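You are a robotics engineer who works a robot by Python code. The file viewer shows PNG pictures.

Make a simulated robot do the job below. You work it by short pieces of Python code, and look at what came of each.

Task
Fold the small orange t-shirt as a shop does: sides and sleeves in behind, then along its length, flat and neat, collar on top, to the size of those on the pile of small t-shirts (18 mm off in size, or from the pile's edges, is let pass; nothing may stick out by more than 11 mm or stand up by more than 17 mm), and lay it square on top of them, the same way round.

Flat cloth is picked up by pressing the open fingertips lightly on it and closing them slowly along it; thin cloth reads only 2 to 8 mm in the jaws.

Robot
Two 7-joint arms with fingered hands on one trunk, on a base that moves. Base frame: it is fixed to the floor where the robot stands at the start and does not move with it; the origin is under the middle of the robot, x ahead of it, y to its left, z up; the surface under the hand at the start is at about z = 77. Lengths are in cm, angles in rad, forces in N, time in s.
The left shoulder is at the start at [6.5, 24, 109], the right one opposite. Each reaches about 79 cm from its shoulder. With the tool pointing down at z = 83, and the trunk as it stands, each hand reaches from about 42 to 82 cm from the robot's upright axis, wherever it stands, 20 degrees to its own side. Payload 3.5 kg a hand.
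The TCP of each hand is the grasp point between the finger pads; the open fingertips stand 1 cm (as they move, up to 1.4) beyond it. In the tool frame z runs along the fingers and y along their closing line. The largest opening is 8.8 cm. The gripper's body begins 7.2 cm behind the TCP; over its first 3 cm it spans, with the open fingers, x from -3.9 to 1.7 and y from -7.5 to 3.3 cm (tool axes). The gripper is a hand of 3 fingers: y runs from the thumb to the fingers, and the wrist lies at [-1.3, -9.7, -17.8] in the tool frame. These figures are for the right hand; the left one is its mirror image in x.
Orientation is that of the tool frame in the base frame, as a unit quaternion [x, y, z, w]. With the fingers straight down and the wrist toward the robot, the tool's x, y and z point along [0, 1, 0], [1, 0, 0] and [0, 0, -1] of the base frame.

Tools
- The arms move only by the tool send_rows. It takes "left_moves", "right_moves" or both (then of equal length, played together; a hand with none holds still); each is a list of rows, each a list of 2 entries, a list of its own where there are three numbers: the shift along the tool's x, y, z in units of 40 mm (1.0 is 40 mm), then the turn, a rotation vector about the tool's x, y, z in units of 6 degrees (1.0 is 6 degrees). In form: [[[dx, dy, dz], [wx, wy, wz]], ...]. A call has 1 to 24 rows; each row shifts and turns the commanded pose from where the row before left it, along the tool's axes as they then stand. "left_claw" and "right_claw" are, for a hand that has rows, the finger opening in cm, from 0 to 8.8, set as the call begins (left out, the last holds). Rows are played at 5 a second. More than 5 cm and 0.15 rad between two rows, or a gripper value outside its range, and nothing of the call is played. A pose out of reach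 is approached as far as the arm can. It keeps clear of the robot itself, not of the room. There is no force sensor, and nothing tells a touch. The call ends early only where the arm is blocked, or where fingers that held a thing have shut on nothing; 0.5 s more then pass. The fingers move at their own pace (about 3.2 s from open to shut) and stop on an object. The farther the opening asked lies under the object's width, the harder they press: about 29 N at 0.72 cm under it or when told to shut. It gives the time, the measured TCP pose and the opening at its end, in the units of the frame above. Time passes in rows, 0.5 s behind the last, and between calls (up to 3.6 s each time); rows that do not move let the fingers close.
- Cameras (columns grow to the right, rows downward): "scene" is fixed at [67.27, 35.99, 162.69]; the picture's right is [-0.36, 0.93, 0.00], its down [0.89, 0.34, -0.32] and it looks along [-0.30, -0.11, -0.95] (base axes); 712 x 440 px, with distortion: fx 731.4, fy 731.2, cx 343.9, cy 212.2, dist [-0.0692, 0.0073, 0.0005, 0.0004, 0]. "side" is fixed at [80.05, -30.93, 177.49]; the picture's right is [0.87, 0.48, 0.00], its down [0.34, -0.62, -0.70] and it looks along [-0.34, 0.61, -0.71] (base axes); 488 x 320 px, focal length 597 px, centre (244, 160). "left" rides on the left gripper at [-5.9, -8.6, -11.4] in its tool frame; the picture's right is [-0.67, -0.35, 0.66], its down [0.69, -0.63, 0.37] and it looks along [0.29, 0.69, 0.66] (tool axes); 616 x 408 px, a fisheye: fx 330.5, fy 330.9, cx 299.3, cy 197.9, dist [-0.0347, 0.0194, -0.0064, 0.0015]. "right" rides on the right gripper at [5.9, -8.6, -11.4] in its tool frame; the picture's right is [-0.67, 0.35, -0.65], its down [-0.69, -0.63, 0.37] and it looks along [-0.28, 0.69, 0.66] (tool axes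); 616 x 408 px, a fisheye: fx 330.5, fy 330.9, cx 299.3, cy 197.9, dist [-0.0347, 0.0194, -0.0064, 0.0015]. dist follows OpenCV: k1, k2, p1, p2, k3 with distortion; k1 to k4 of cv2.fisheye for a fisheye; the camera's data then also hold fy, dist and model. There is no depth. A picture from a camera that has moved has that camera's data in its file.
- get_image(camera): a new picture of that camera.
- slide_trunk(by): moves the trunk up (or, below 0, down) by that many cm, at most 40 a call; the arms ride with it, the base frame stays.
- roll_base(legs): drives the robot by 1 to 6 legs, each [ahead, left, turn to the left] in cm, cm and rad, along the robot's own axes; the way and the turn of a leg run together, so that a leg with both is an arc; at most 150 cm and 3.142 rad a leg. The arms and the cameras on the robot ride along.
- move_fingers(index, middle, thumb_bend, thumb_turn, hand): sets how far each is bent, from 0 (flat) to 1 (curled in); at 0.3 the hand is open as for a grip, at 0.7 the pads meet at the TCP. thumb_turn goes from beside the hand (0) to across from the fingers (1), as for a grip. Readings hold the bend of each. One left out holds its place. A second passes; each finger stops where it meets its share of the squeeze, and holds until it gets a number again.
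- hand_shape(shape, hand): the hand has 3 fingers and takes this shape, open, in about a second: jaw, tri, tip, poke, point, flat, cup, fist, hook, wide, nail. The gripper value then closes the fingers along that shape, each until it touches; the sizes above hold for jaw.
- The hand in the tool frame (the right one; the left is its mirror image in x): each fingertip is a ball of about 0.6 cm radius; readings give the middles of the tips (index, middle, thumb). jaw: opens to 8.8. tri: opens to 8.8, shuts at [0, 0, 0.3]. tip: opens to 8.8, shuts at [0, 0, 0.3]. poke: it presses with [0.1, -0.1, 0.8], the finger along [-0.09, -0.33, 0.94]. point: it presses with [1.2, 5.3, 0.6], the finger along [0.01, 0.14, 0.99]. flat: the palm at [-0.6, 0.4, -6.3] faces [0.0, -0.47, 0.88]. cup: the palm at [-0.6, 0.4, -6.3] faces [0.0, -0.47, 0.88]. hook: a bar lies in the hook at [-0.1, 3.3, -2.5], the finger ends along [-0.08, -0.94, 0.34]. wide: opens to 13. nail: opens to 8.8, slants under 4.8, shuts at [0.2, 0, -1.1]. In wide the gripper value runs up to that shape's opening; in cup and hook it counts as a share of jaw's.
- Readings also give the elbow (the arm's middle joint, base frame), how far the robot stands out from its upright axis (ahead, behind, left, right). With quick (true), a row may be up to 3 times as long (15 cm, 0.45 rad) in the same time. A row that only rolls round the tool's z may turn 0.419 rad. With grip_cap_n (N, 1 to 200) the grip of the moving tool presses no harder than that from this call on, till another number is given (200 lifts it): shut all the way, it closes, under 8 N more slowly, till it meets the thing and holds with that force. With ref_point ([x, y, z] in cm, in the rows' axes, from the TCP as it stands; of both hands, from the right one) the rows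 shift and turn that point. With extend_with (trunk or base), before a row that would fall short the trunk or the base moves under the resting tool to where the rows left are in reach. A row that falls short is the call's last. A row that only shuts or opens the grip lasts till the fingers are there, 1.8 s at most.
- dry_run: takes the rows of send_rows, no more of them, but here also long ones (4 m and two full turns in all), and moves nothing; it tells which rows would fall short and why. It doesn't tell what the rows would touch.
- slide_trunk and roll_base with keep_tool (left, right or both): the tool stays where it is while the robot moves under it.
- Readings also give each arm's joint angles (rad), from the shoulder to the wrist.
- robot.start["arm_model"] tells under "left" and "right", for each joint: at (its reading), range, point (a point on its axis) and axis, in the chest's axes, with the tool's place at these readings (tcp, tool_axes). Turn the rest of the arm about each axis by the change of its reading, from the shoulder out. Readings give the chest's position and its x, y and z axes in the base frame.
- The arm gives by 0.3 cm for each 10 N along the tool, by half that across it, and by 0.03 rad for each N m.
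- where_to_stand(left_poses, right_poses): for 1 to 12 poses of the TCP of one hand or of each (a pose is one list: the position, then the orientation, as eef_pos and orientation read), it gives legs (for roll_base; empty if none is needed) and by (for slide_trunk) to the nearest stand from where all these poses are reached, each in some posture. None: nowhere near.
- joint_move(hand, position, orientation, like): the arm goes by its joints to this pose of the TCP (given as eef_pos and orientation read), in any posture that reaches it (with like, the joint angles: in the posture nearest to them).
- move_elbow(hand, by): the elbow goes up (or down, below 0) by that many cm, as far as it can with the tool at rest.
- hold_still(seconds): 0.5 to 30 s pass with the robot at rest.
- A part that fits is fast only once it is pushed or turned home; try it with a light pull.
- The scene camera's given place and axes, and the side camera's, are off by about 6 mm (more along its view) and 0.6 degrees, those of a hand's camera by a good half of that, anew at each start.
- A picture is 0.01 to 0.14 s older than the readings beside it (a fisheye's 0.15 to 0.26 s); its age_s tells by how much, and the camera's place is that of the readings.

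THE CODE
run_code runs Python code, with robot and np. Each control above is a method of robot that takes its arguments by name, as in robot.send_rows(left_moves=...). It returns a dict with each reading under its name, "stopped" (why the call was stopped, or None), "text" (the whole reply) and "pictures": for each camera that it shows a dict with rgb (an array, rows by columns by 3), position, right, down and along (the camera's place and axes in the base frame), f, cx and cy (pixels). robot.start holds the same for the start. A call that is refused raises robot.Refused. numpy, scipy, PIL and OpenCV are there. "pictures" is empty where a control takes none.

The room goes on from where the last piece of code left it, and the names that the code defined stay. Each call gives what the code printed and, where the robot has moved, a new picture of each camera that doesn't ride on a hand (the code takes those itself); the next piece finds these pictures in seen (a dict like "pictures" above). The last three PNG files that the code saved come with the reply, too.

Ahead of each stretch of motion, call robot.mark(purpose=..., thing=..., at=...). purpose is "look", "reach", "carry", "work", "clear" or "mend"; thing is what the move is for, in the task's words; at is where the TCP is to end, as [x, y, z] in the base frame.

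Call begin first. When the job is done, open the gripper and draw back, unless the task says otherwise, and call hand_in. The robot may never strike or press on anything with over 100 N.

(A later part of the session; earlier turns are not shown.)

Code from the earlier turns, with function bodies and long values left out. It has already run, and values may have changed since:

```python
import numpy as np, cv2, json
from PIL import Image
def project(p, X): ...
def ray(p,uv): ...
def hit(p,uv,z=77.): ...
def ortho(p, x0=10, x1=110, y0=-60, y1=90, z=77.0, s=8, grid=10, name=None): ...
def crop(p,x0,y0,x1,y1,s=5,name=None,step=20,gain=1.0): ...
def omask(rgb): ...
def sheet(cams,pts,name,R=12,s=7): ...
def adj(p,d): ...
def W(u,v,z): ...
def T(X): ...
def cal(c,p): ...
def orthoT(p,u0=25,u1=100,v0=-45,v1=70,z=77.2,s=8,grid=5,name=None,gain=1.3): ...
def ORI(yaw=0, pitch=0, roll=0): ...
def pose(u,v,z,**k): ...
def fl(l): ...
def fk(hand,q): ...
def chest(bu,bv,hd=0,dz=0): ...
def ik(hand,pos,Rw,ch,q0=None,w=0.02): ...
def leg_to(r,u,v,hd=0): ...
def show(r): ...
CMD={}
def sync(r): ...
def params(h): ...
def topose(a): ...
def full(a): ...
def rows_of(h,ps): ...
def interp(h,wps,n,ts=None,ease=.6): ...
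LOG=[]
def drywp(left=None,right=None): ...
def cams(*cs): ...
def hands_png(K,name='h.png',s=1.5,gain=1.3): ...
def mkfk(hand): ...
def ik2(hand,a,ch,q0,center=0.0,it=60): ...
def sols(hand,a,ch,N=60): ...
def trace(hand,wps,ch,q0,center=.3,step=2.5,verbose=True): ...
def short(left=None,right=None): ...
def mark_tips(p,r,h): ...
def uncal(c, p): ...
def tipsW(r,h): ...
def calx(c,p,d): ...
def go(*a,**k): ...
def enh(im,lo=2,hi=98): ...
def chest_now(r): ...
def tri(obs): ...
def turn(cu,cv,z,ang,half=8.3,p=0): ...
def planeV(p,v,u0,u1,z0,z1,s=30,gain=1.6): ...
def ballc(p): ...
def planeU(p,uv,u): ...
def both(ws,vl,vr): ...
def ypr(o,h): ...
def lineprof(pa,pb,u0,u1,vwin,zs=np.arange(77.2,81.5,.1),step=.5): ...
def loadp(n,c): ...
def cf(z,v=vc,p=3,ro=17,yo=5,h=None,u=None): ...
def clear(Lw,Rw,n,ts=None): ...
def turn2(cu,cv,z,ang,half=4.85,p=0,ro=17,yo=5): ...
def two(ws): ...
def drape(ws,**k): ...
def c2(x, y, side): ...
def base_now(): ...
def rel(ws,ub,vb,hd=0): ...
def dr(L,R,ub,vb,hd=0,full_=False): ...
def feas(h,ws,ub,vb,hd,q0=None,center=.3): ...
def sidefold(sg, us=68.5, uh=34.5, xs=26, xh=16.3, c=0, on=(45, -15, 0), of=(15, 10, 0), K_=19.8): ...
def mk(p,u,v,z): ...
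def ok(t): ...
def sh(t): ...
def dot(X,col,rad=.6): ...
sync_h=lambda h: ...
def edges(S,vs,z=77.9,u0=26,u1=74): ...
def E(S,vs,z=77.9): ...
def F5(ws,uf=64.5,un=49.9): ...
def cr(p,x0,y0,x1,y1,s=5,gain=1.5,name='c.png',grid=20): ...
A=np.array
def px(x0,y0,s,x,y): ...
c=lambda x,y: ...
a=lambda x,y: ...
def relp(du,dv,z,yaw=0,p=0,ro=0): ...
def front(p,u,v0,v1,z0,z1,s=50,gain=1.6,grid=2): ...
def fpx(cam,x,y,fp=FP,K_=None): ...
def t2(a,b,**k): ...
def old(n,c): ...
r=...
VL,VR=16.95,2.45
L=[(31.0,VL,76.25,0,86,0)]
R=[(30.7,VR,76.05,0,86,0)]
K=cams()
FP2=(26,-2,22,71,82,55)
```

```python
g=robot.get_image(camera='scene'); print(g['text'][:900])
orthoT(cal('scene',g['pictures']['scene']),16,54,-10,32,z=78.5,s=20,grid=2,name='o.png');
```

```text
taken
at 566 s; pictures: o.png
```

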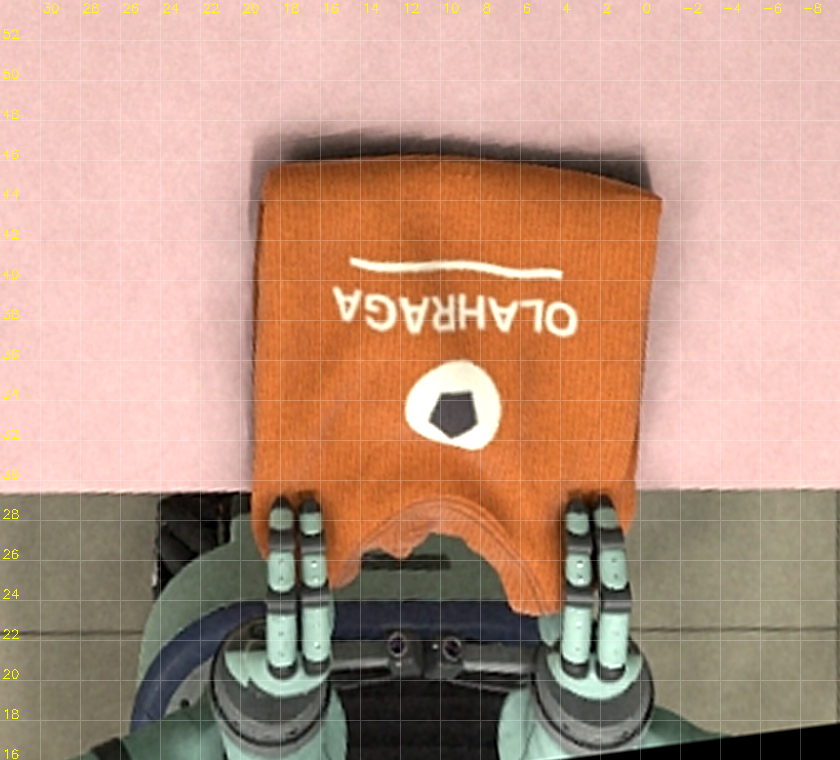

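```python
mk('reach',27.7,VL,77.85)
go([(27.75,VL,77.1,0,86,0),(27.7,VL,77.9,0,84,0)],[(28.0,VR,77.0,0,86,0),(27.9,VR,77.85,0,84,0)],n=5,ease=0,ts=[0,.4,1],hold=5,left_claw=0,right_claw=0)
K=cams()
hands_png(K,'h.png',gain=2)
Image.fromarray(np.vstack([front(K['left'],*FP2,gain=2.4),front(K['right'],*FP2,gain=2.4)])).save('a.png')
orthoT(K['scene'],16,54,-10,32,z=78.5,s=20,grid=2,name='o.png');
```

```text
t 568.4 stopped None
left [27.94 17.04 77.4 ] ypr [-1.9 83.6  1.4] open 1.56 bend [0.71, 0.7, 0.55, 1.0] 
    tips [[28.1, 16.49, 78.03], [28.05, 17.98, 78.29], [27.99, 16.98, 74.54]] 
    q [1.155, 0.649, -1.499, 1.695, -0.548, -2.03, 2.639] elb [ 3.  43.8 82.6]
right [27.96  2.57 77.53] ypr [ 1.4 83.6 -0.5] open 0.8 bend [0.72, 0.71, 0.56, 1.0] 
    tips [[28.05, 3.09, 77.92], [28.13, 1.56, 78.02], [28.1, 2.55, 74.69]] 
    q [1.189, 0.639, -1.536, 1.691, -0.499, -2.072, 2.669] elb [  3.8 -24.4  83.1]
base [-32.1   9.6] 0.3 chest z 100.45
  err left [ 0.24  0.09 -0.5 ]
  err right [ 0.06  0.12 -0.32]
at 570 s; pictures: scene, side, h.png, a.png, o.png
```

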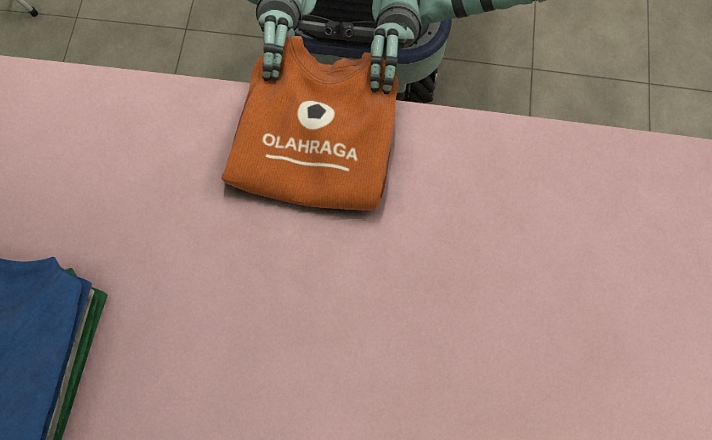

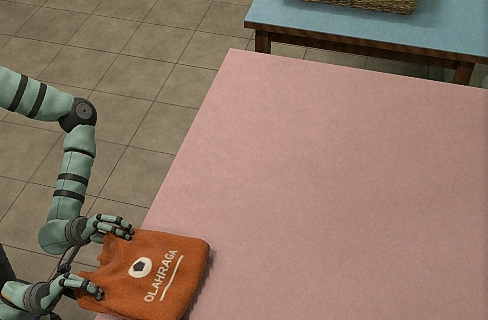

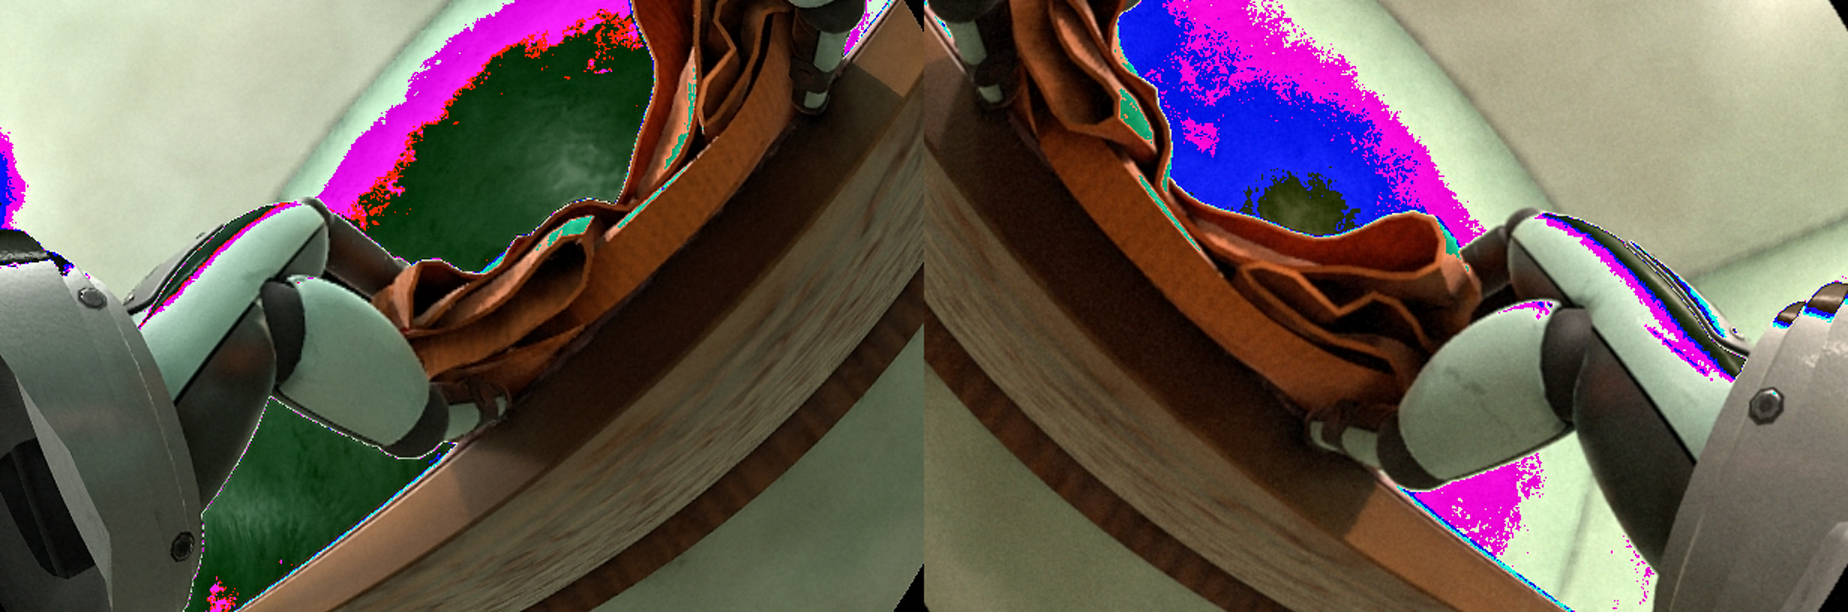

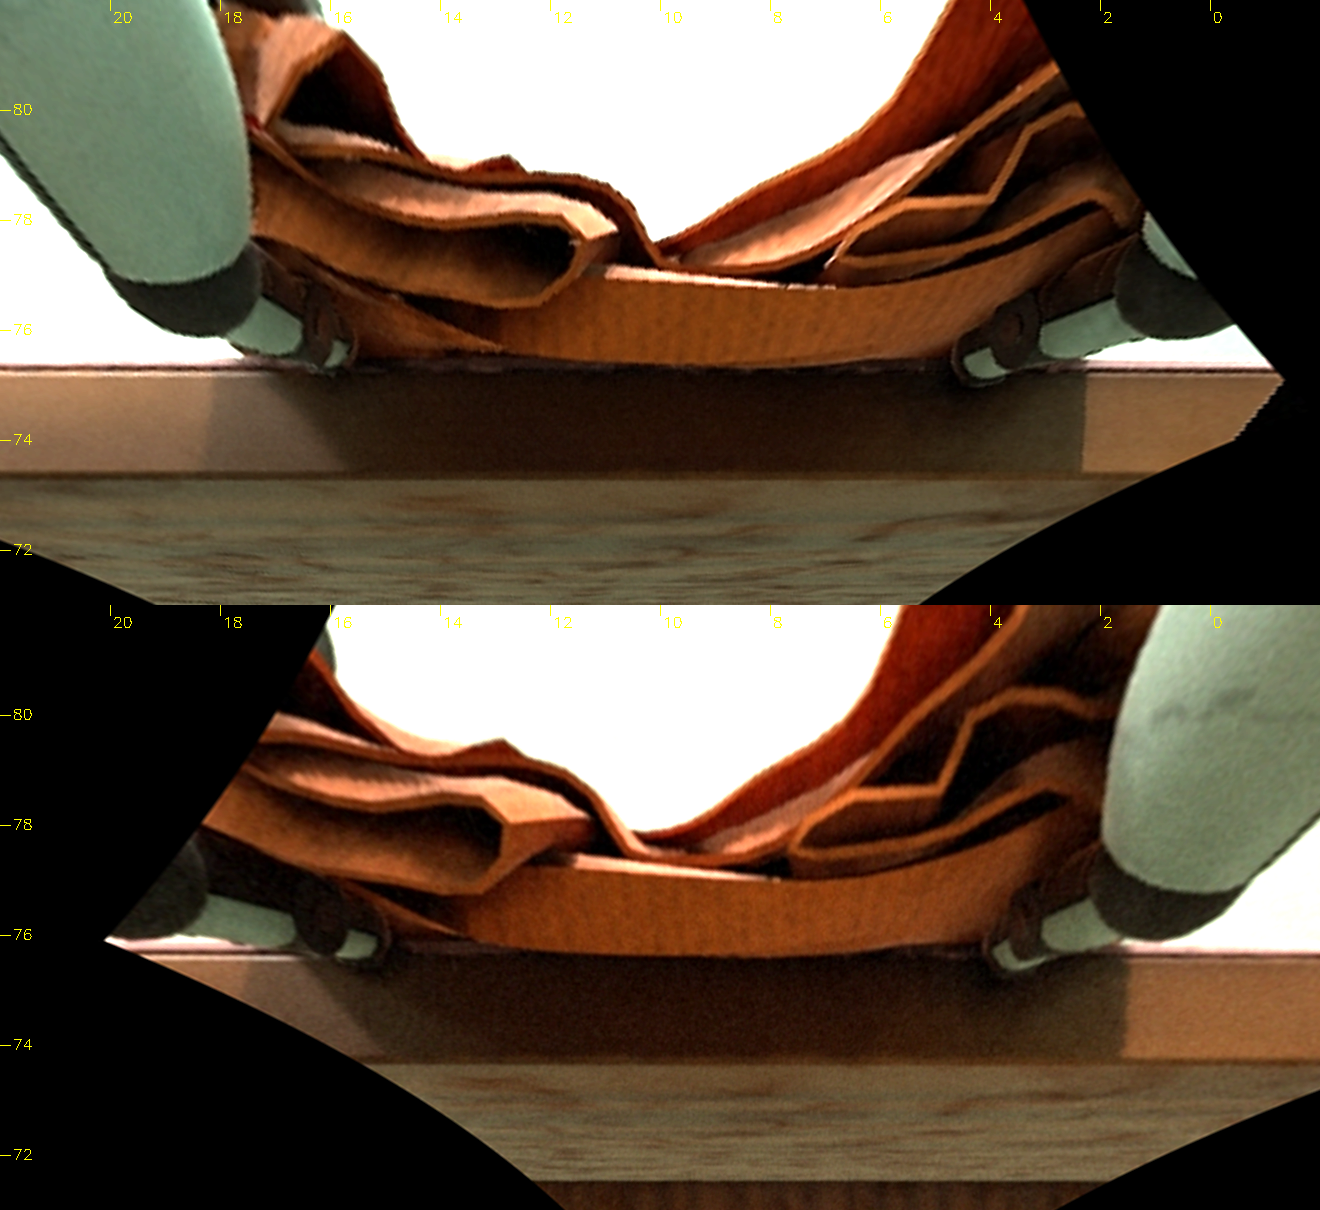

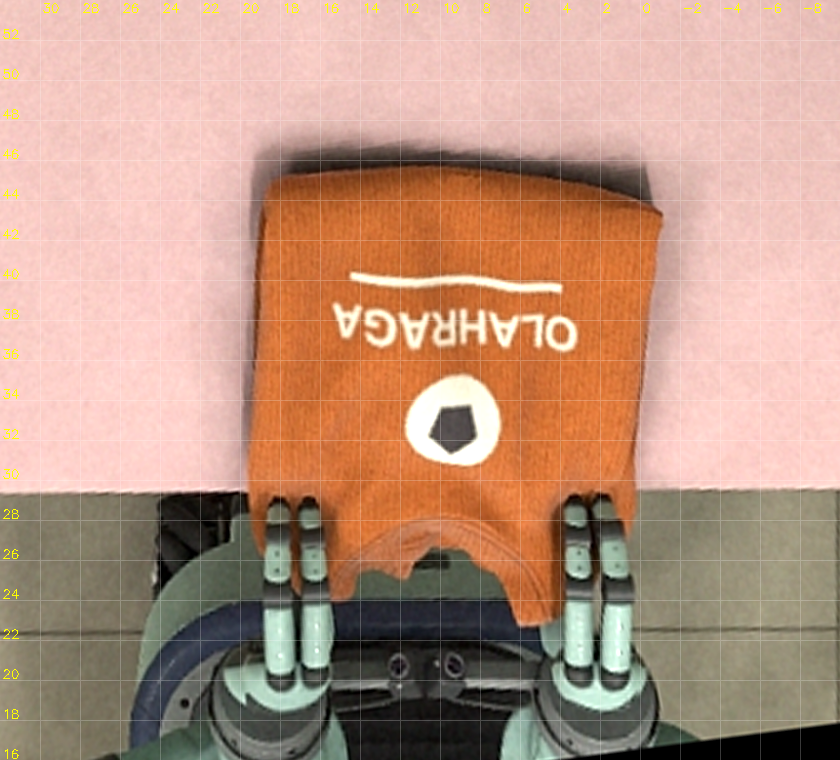

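```python
r=robot.hold_still(seconds=0.5); LOG.append(r); show(r); print(r['left_fingertips'],r['right_fingertips'])
print(CMD['left'][0]-r['left_eef_pos'],CMD['right'][0]-r['right_eef_pos'])
```

```text
t 572.4 stopped None
left [27.63 16.98 77.96] ypr [-3.7 84.   3.2] open 0.28 bend [0.71, 0.71, 0.66, 1.0] 
    tips [[27.87, 16.5, 78.37], [27.85, 17.56, 78.39], [27.72, 16.74, 77.05]] 
    q [1.161, 0.651, -1.501, 1.698, -0.548, -2.026, 2.635] elb [ 3.1 43.9 82.7]
right [27.69  2.55 78.02] ypr [ 2.8 83.9 -2.1] open 0.4 bend [0.71, 0.71, 0.65, 1.0] 
    tips [[27.94, 3.0, 78.34], [27.79, 1.98, 78.32], [27.84, 2.69, 76.82]] 
    q [1.192, 0.639, -1.534, 1.691, -0.497, -2.07, 2.663] elb [  3.8 -24.4  83.2]
base [-32.1   9.6] 0.3 chest z 100.51
[[-0.48, 0.44, 0.2], [0.58, 0.45, 0.17], [-0.24, -0.89, 0.19]] [[0.45, 0.35, 0.22], [-0.57, 0.31, 0.06], [0.15, -1.18, 0.28]]
[ 0.07774788 -0.01189327 -0.06      ] [ 0.22717964 -0.04456804 -0.17      ]
at 572 s; pictures: scene, side
```

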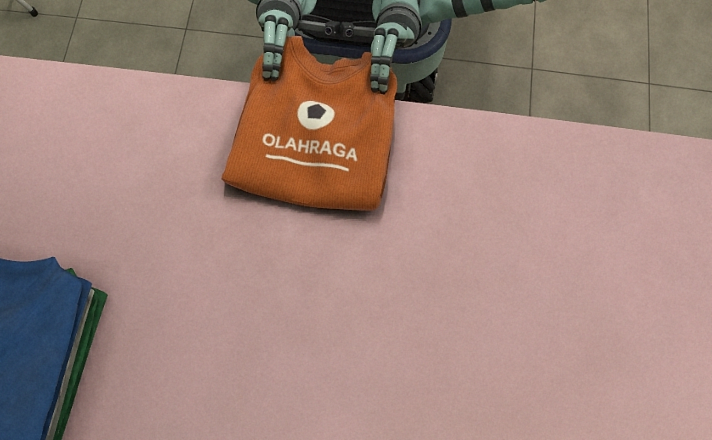

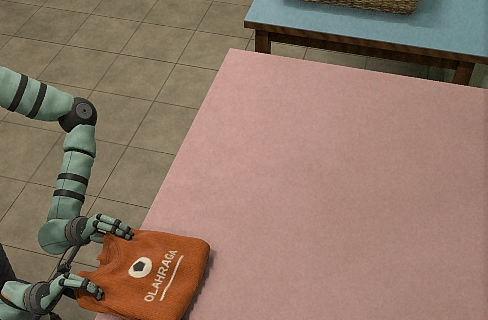

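```python
K=cams()
hands_png(K,'h.png',gain=1.9)
cr(K['left'],230,130,450,340,s=5,name='b.png',gain=2.6);cr(K['right'],170,110,390,330,s=5,name='c.png',gain=2.6);
```

```text
at 572 s; pictures: h.png, b.png, c.png
```

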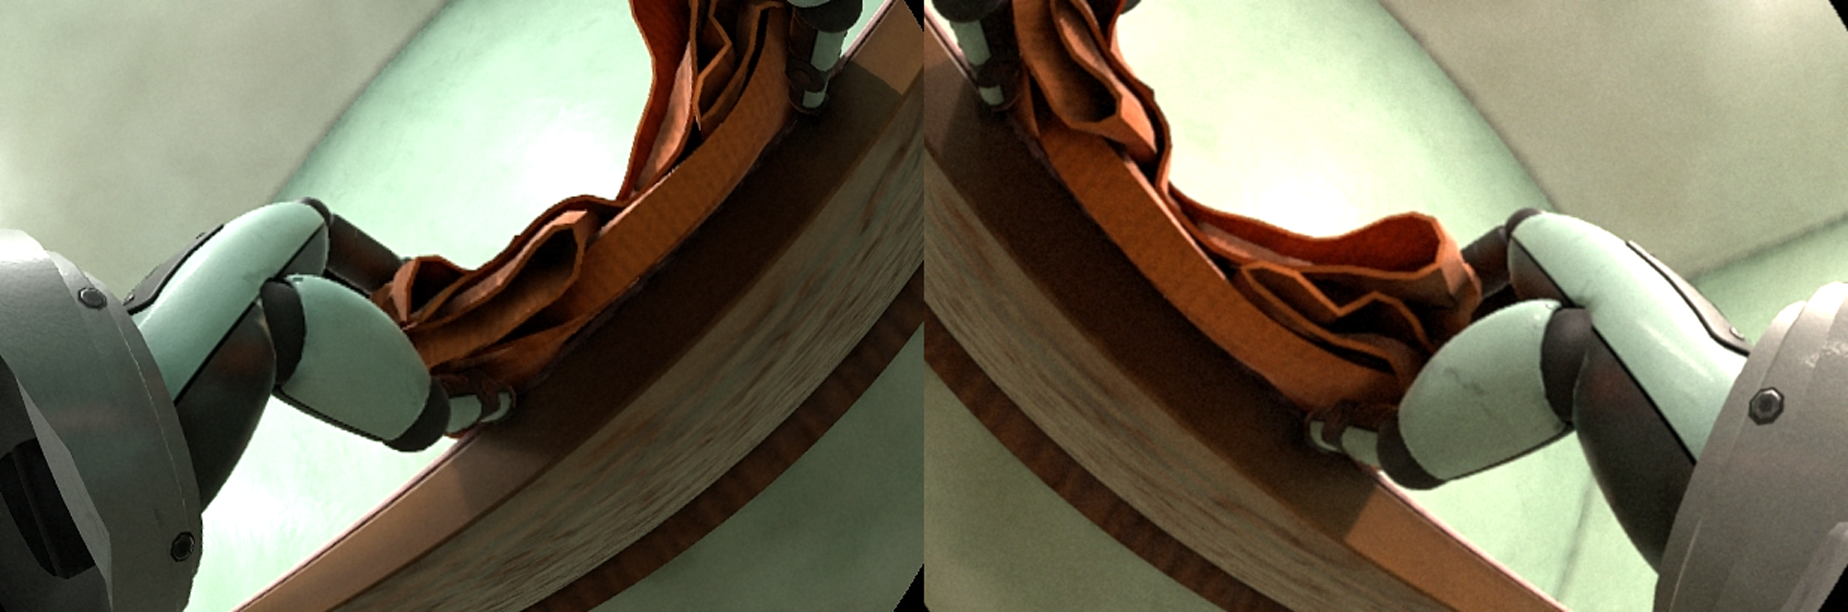

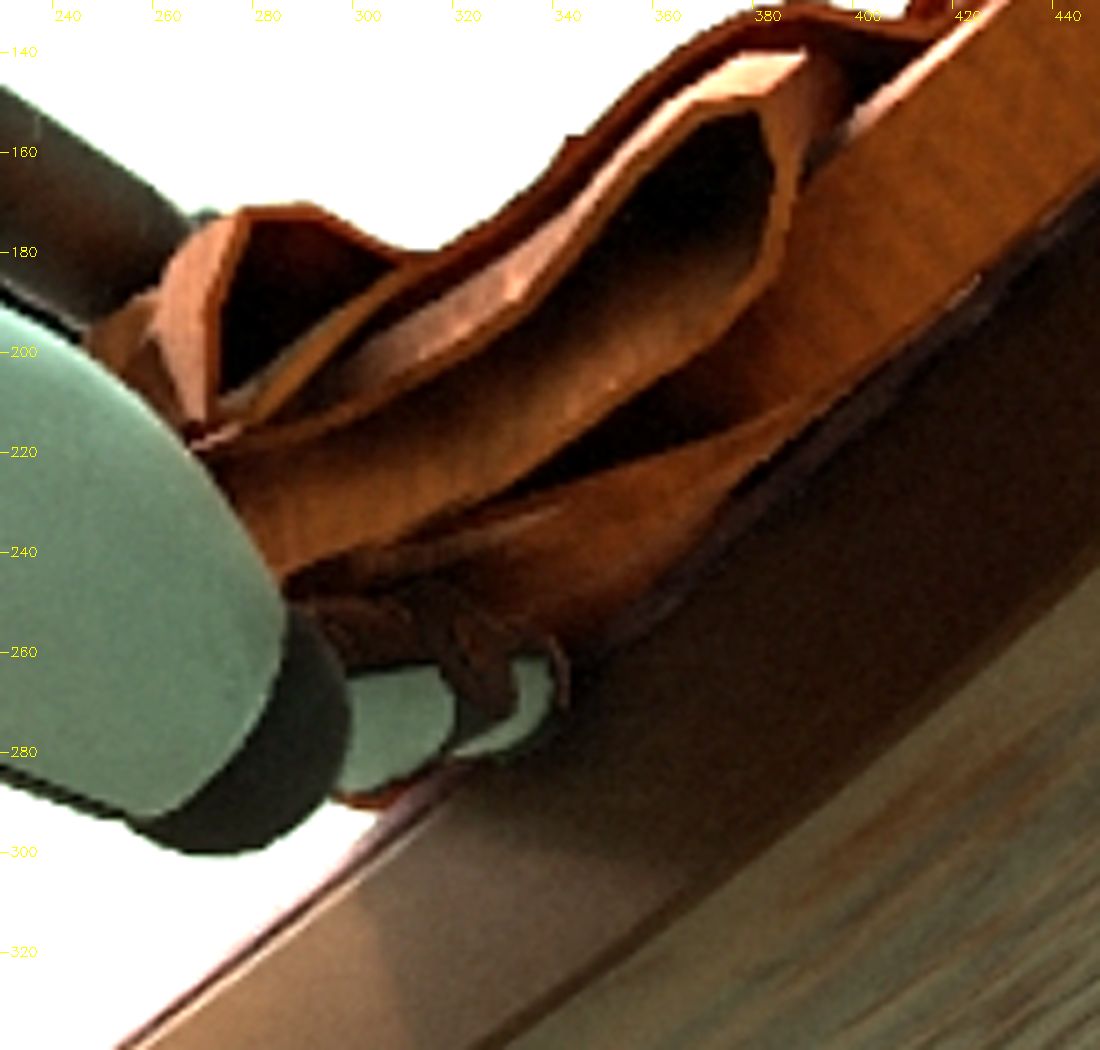

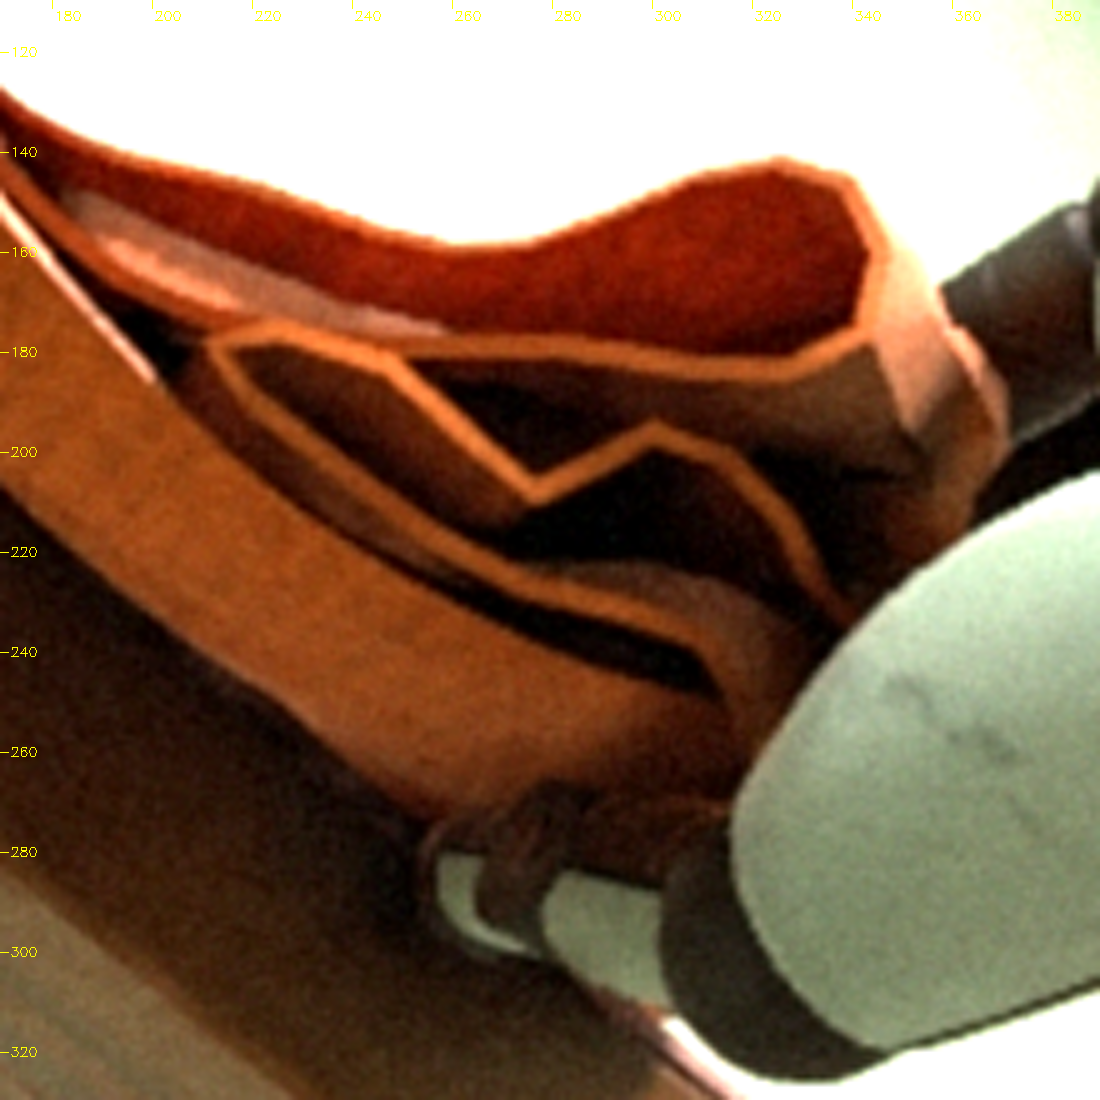

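```python
L=[(27.7,VL,80,0,80,0),(30,VL,85,0,68,0)];R=[(27.7,VR,80,0,80,0),(29.7,VR,85,0,68,0)]
mk('carry',30,VL,85)
go(L,R,n=8)
K=cams()
hands_png(K,'h.png',gain=1.7)
cr(K['side'],20,170,230,320,s=6,name='c.png',gain=1.5);
```

```text
t 574.5 stopped None
left [29.94 16.91 85.  ] ypr [-0.9 68.1  0.2] open 0.26 bend [0.71, 0.71, 0.67, 1.0] 
    tips [[30.29, 16.42, 85.33], [30.27, 17.53, 85.33], [29.83, 16.79, 83.97]] 
    q [1.337, 0.801, -1.384, 2.009, -0.134, -1.901, 2.358] elb [ 5.7 46.3 89.1]
right [29.6   2.53 85.01] ypr [ 0.7 67.9  0.1] open 0.38 bend [0.72, 0.71, 0.65, 1.0] 
    tips [[29.93, 2.98, 85.25], [29.78, 1.96, 85.27], [29.41, 2.68, 83.81]] 
    q [1.361, 0.792, -1.412, 2.016, -0.094, -1.948, 2.388] elb [  6.2 -26.9  89.5]
base [-32.1   9.6] 0.3 chest z 100.45
  err left [-0.06 -0.04  0.  ]
  err right [-0.1   0.08  0.01]
at 574 s; pictures: scene, side, h.png, c.png
```

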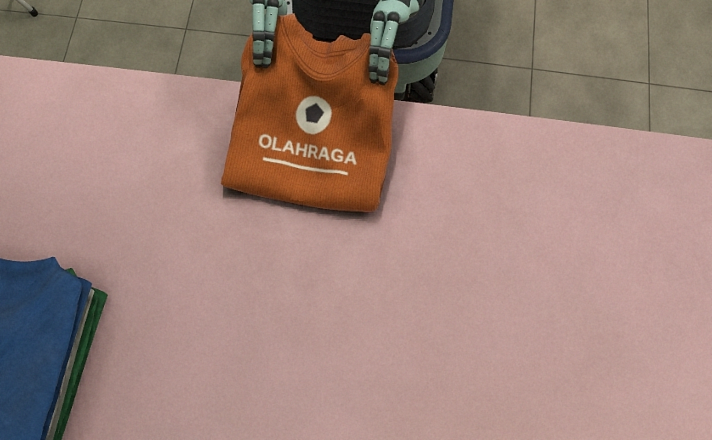

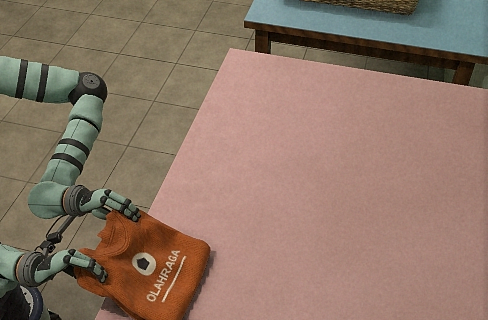

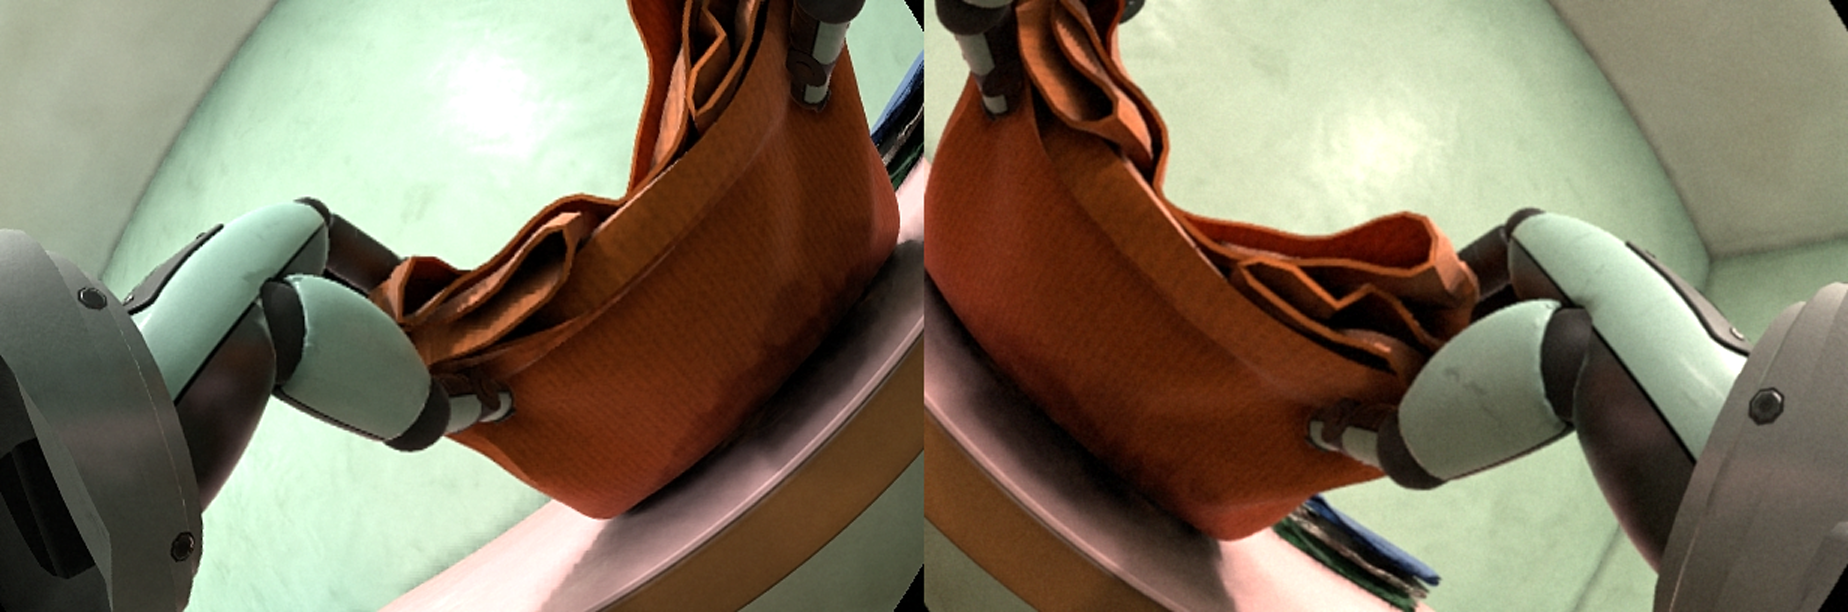

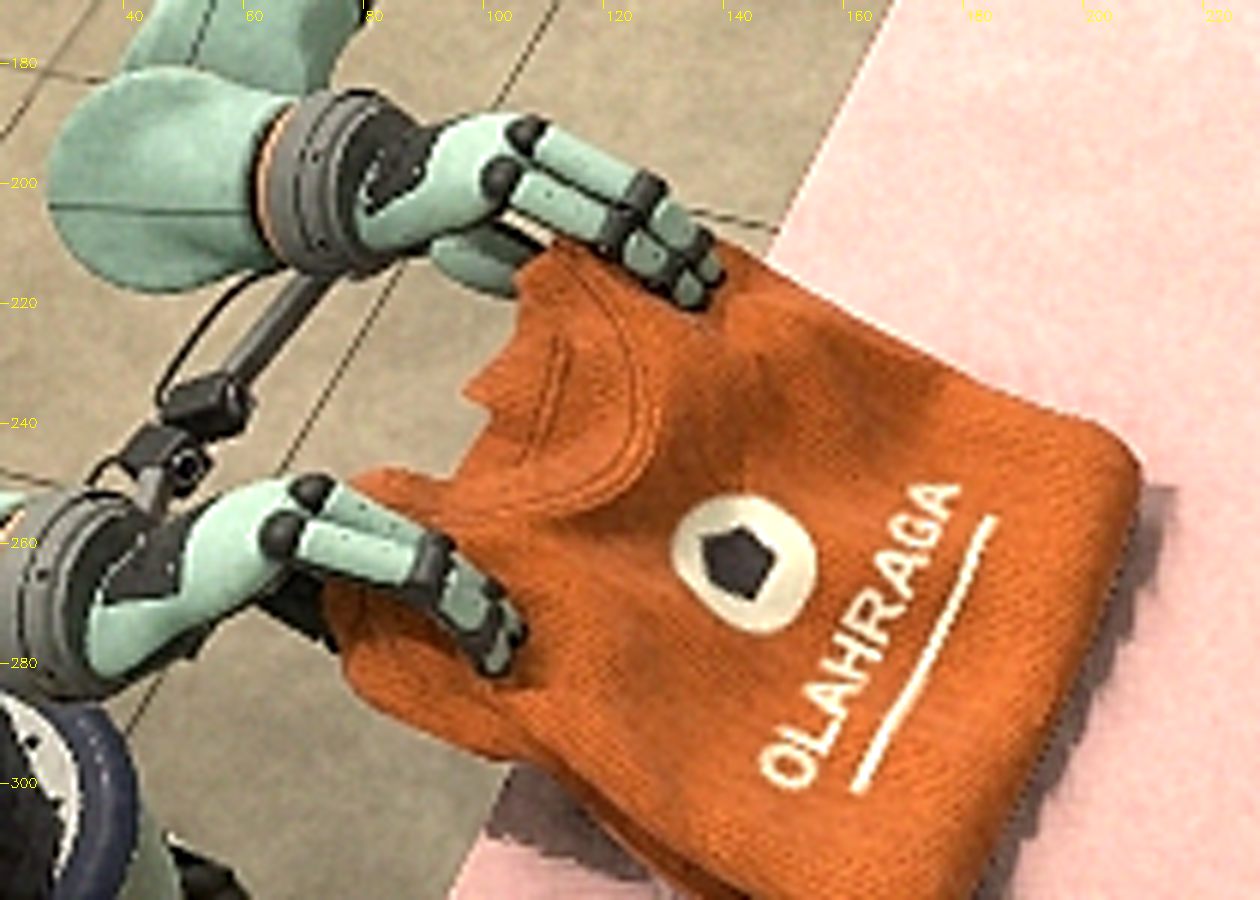

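```python
L=[(35.5,VL,91.5,0,55,0),(41,VL,98,0,44,0),(43,VL,105.5,0,38,0)];R=[(35.3,VR,91.5,0,55,0),(40.8,VR,97.7,0,44,0),(43,VR,105,0,38,0)]
print(short(L,R))
mk('carry',43,VL,105.5)
go(L,R,n=16)
K=cams()
hands_png(K,'h.png',gain=1.5)
cr(K['side'],60,100,300,320,s=5,name='c.png',gain=1.5);
```

```text
every row is in reach
t 578.2 stopped None
left [ 42.96  16.97 105.5 ] ypr [-0.3 38.2 -0.4] open 0.24 bend [0.71, 0.71, 0.67, 1.0] 
    tips [[43.42, 16.49, 105.62], [43.4, 17.6, 105.62], [42.34, 16.85, 104.66]] 
    q [1.944, 0.843, -1.108, 1.511, 0.941, -1.431, 1.62] elb [  9.2  42.2 106.7]
right [ 43.02   2.51 104.97] ypr [ 0.3 37.9  0.5] open 0.38 bend [0.72, 0.71, 0.65, 1.0] 
    tips [[43.31, 3.03, 105.0], [43.31, 1.94, 105.11], [42.26, 2.65, 104.03]] 
    q [1.96, 0.84, -1.143, 1.506, 0.944, -1.426, 1.648] elb [  9.4 -23.  107. ]
base [-32.1   9.6] 0.3 chest z 100.48
  err left [-0.04  0.02  0.  ]
  err right [ 0.02  0.06 -0.03]
at 580 s; pictures: scene, side, h.png, c.png
```

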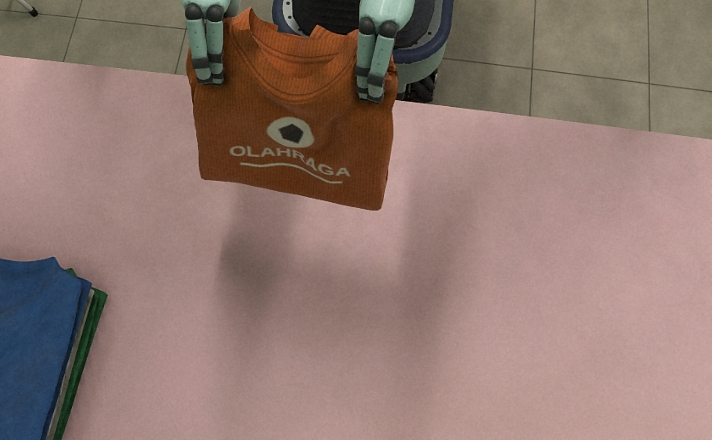

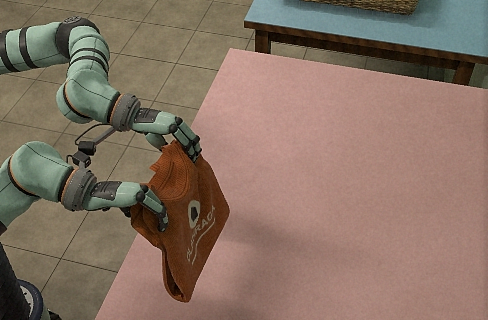

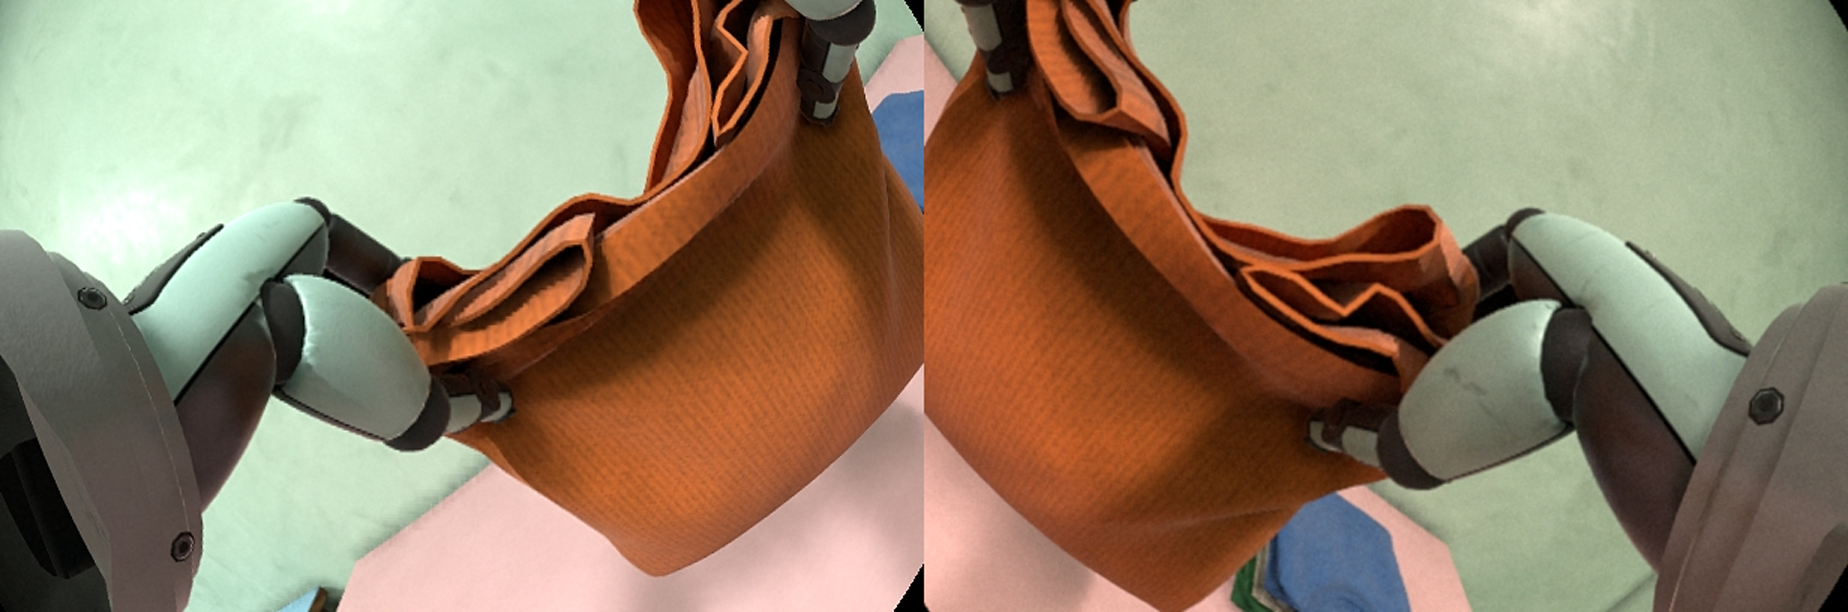

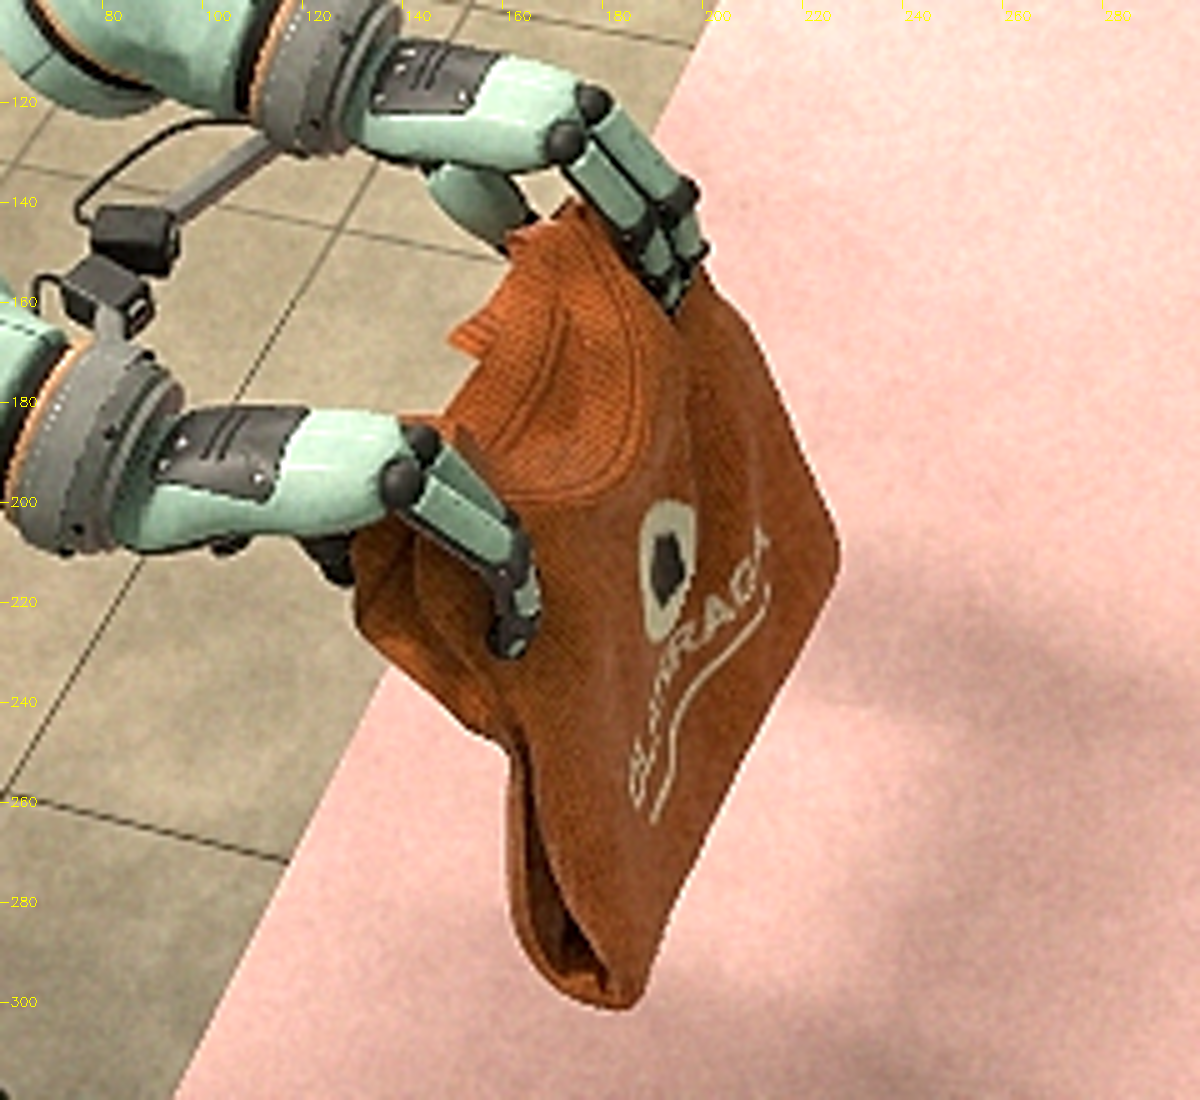

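```python
S=K['scene'];Sd=K['side'];Lc=K['left'];Rc=K['right']
cr(S,170,0,420,225,s=5,name='a.png',gain=1.9);
d=lambda x,y:px(60,100,5,x,y)
print('fold R',tri([(S,A([202.,178.])),(Sd,d(625,1005))]))
print('fold L',tri([(S,A([380.,209.])),(Sd,d(838,560))]), tri([(S,A([380.,209.])),(Lc,A([660/1.5,575/1.5]))]))
print('ball',tri([(S,A([291.,132.5])),(Sd,d(667,567))]))
print('line R',tri([(S,A([241.,163.5])),(Sd,d(653,822))]),'line L',tri([(S,A([342.,182.5])),(Sd,d(767,588))]))
```

```text
fold R (array([47.14, -0.43, 89.5 ]), [3.0, 1.9])
fold L (array([48.51, 19.21, 90.29]), [1.4, 0.8]) (array([47.67, 19.69, 87.96]), [4.7, 6.1])
ball (array([ 45.51,   9.83, 100.05]), [0.4, 0.2])
line R (array([46.59,  4.3 , 93.4 ]), [1.5, 0.9]) line L (array([47.19, 14.98, 93.25]), [1.6, 0.8])
at 580 s; pictures: a.png
```

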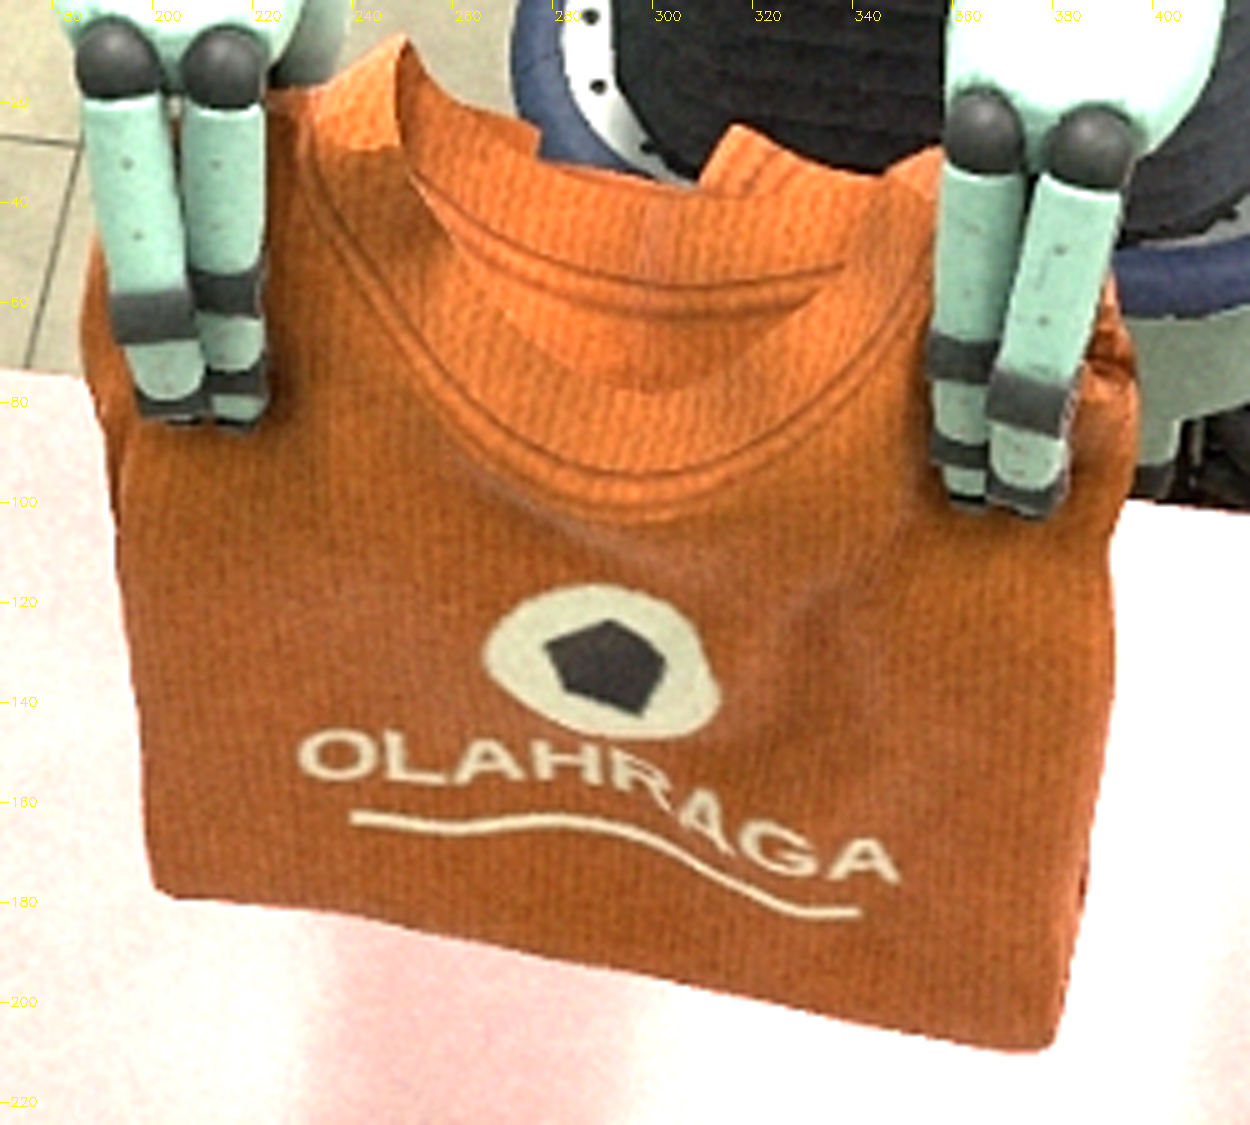

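```python
print('tip R',tri([(S,A([250.,7.])),(Rc,A([338.7,138.]))]))
PL,PR=-15.8,-30.3
def lay(v,du):
    return [(77.2+du,v,100,0,38,0),(76.2+du,v,96,0,40,0),(73.2+du,v,93.8,0,44,0),(70.5+du,v,91.3,0,48,0),(68.5+du,v,88.5,0,52,0),(67.3+du,v,86.2,0,55,0),(64.7+du,v,85.2,0,55,0),(65.6+du,v,86.5,0,55,0),(56+du,v,86.5,0,50,0)]
print(dr(lay(PL,-.5),lay(PR,.5),3.2,-22.6))
ch=chest_now(r)
q=trace('right',[tuple(np.round(params('right'),1))]+[tuple(np.round(a,1)) for a in rel(lay(PR,.5),3.2,-22.6,0)],ch,r['right_joint angles'],center=0)
```

```text
tip R (array([ 38.81,   5.93, 109.99]), [1.2, 3.5])
every row is in reach
   [ 43.    2.4 105.    0.   38.   -0. ] [ 1.96  0.83 -1.15  1.49  0.94 -1.43  1.65] err 0.01 elb [ 10. -23. 107.] mg 1.01 1
   [ 42.4   2.2 100.    0.3  38.    0. ] [ 1.87  0.84 -1.18  1.58  0.84 -1.43  1.74] err 0.0 elb [ 10. -24. 104.] mg 0.93 4
   [41.4  2.2 96.   0.3 40.   0. ] [ 1.79  0.85 -1.21  1.66  0.71 -1.45  1.85] err 0.0 elb [ 10. -25. 102.] mg 0.85 4
   [38.4  2.2 93.8  0.3 44.   0. ] [ 1.71  0.87 -1.23  1.82  0.6  -1.57  2.  ] err 0.01 elb [  9. -26. 100.] mg 0.69 4
   [35.7  2.2 91.3  0.3 48.   0. ] [ 1.62  0.87 -1.25  1.94  0.48 -1.68  2.11] err 0.0 elb [  9. -27.  98.] mg 0.57 4
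   [33.7  2.2 88.5  0.3 52.   0. ] [ 1.53  0.86 -1.3   1.99  0.33 -1.77  2.2 ] err 0.0 elb [  8. -27.  95.] mg 0.52 4
   [32.5  2.2 86.2  0.3 55.   0. ] [ 1.47  0.83 -1.34  2.    0.22 -1.81  2.27] err 0.0 elb [  8. -27.  93.] mg 0.51 4
   [29.9  2.1 85.2  0.3 55.   0. ] [ 1.42  0.83 -1.34  2.08  0.21 -1.91  2.29] err 0.0 elb [  7. -28.  91.] mg 0.43 4
   [30.8  2.2 86.5  0.3 55.   0. ] [ 1.45  0.84 -1.32  2.07  0.24 -1.88  2.27] err 0.0 elb [  7. -27.  92.] mg 0.44 4
   [21.2  2.1 86.5  0.3 50.   0. ] [ 1.27  0.78 -1.2   2.39  0.4  -2.27  2.25] err 0.0 elb [  5. -28.  88.] mg 0.12 4
at 582 s; pictures: scene, side
```

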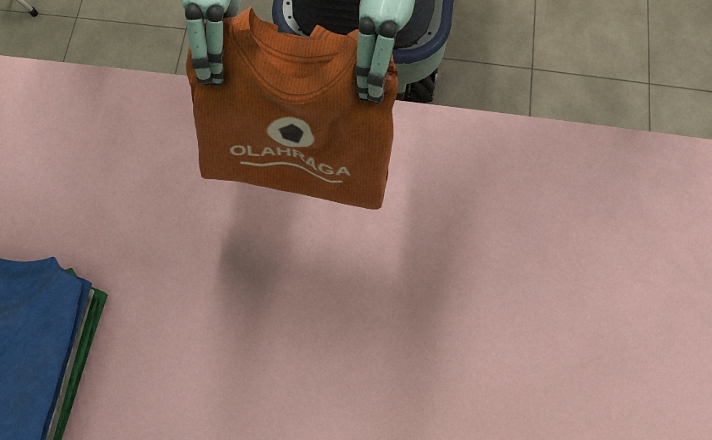

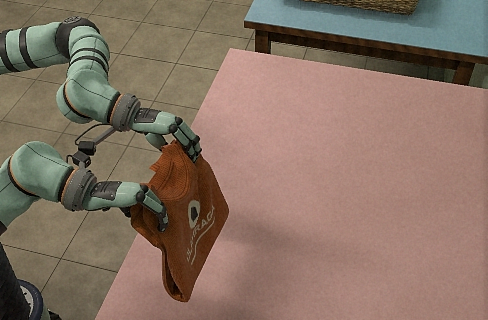

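```python
mk('carry',78.3,PL,105.5)
r=robot.roll_base(legs=[leg_to(r,3.0,-22.7,0)]); LOG.append(r); sync(r); show(r)
K=cams()
hands_png(K,'h.png',gain=1.4)
```

```text
t 585.1 stopped None
left [ 78.17 -16.11 105.48] ypr [-0.5 38.2 -0.2] open 0.24 bend [0.71, 0.71, 0.67, 1.0] 
    tips [[78.63, -16.6, 105.6], [78.61, -15.49, 105.6], [77.55, -16.23, 104.64]] 
    q [1.946, 0.843, -1.108, 1.51, 0.941, -1.433, 1.62] elb [ 44.5   9.3 106.8]
right [ 78.2  -30.56 104.88] ypr [ 0.1 37.9  0.5] open 0.38 bend [0.72, 0.71, 0.65, 1.0] 
    tips [[78.49, -30.04, 104.91], [78.48, -31.13, 105.02], [77.44, -30.41, 103.93]] 
    q [1.958, 0.841, -1.143, 1.508, 0.944, -1.424, 1.646] elb [ 44.4 -56.  107. ]
base [  3.1 -23.6] 0.1 chest z 100.47
at 587 s; pictures: scene, side, h.png
```

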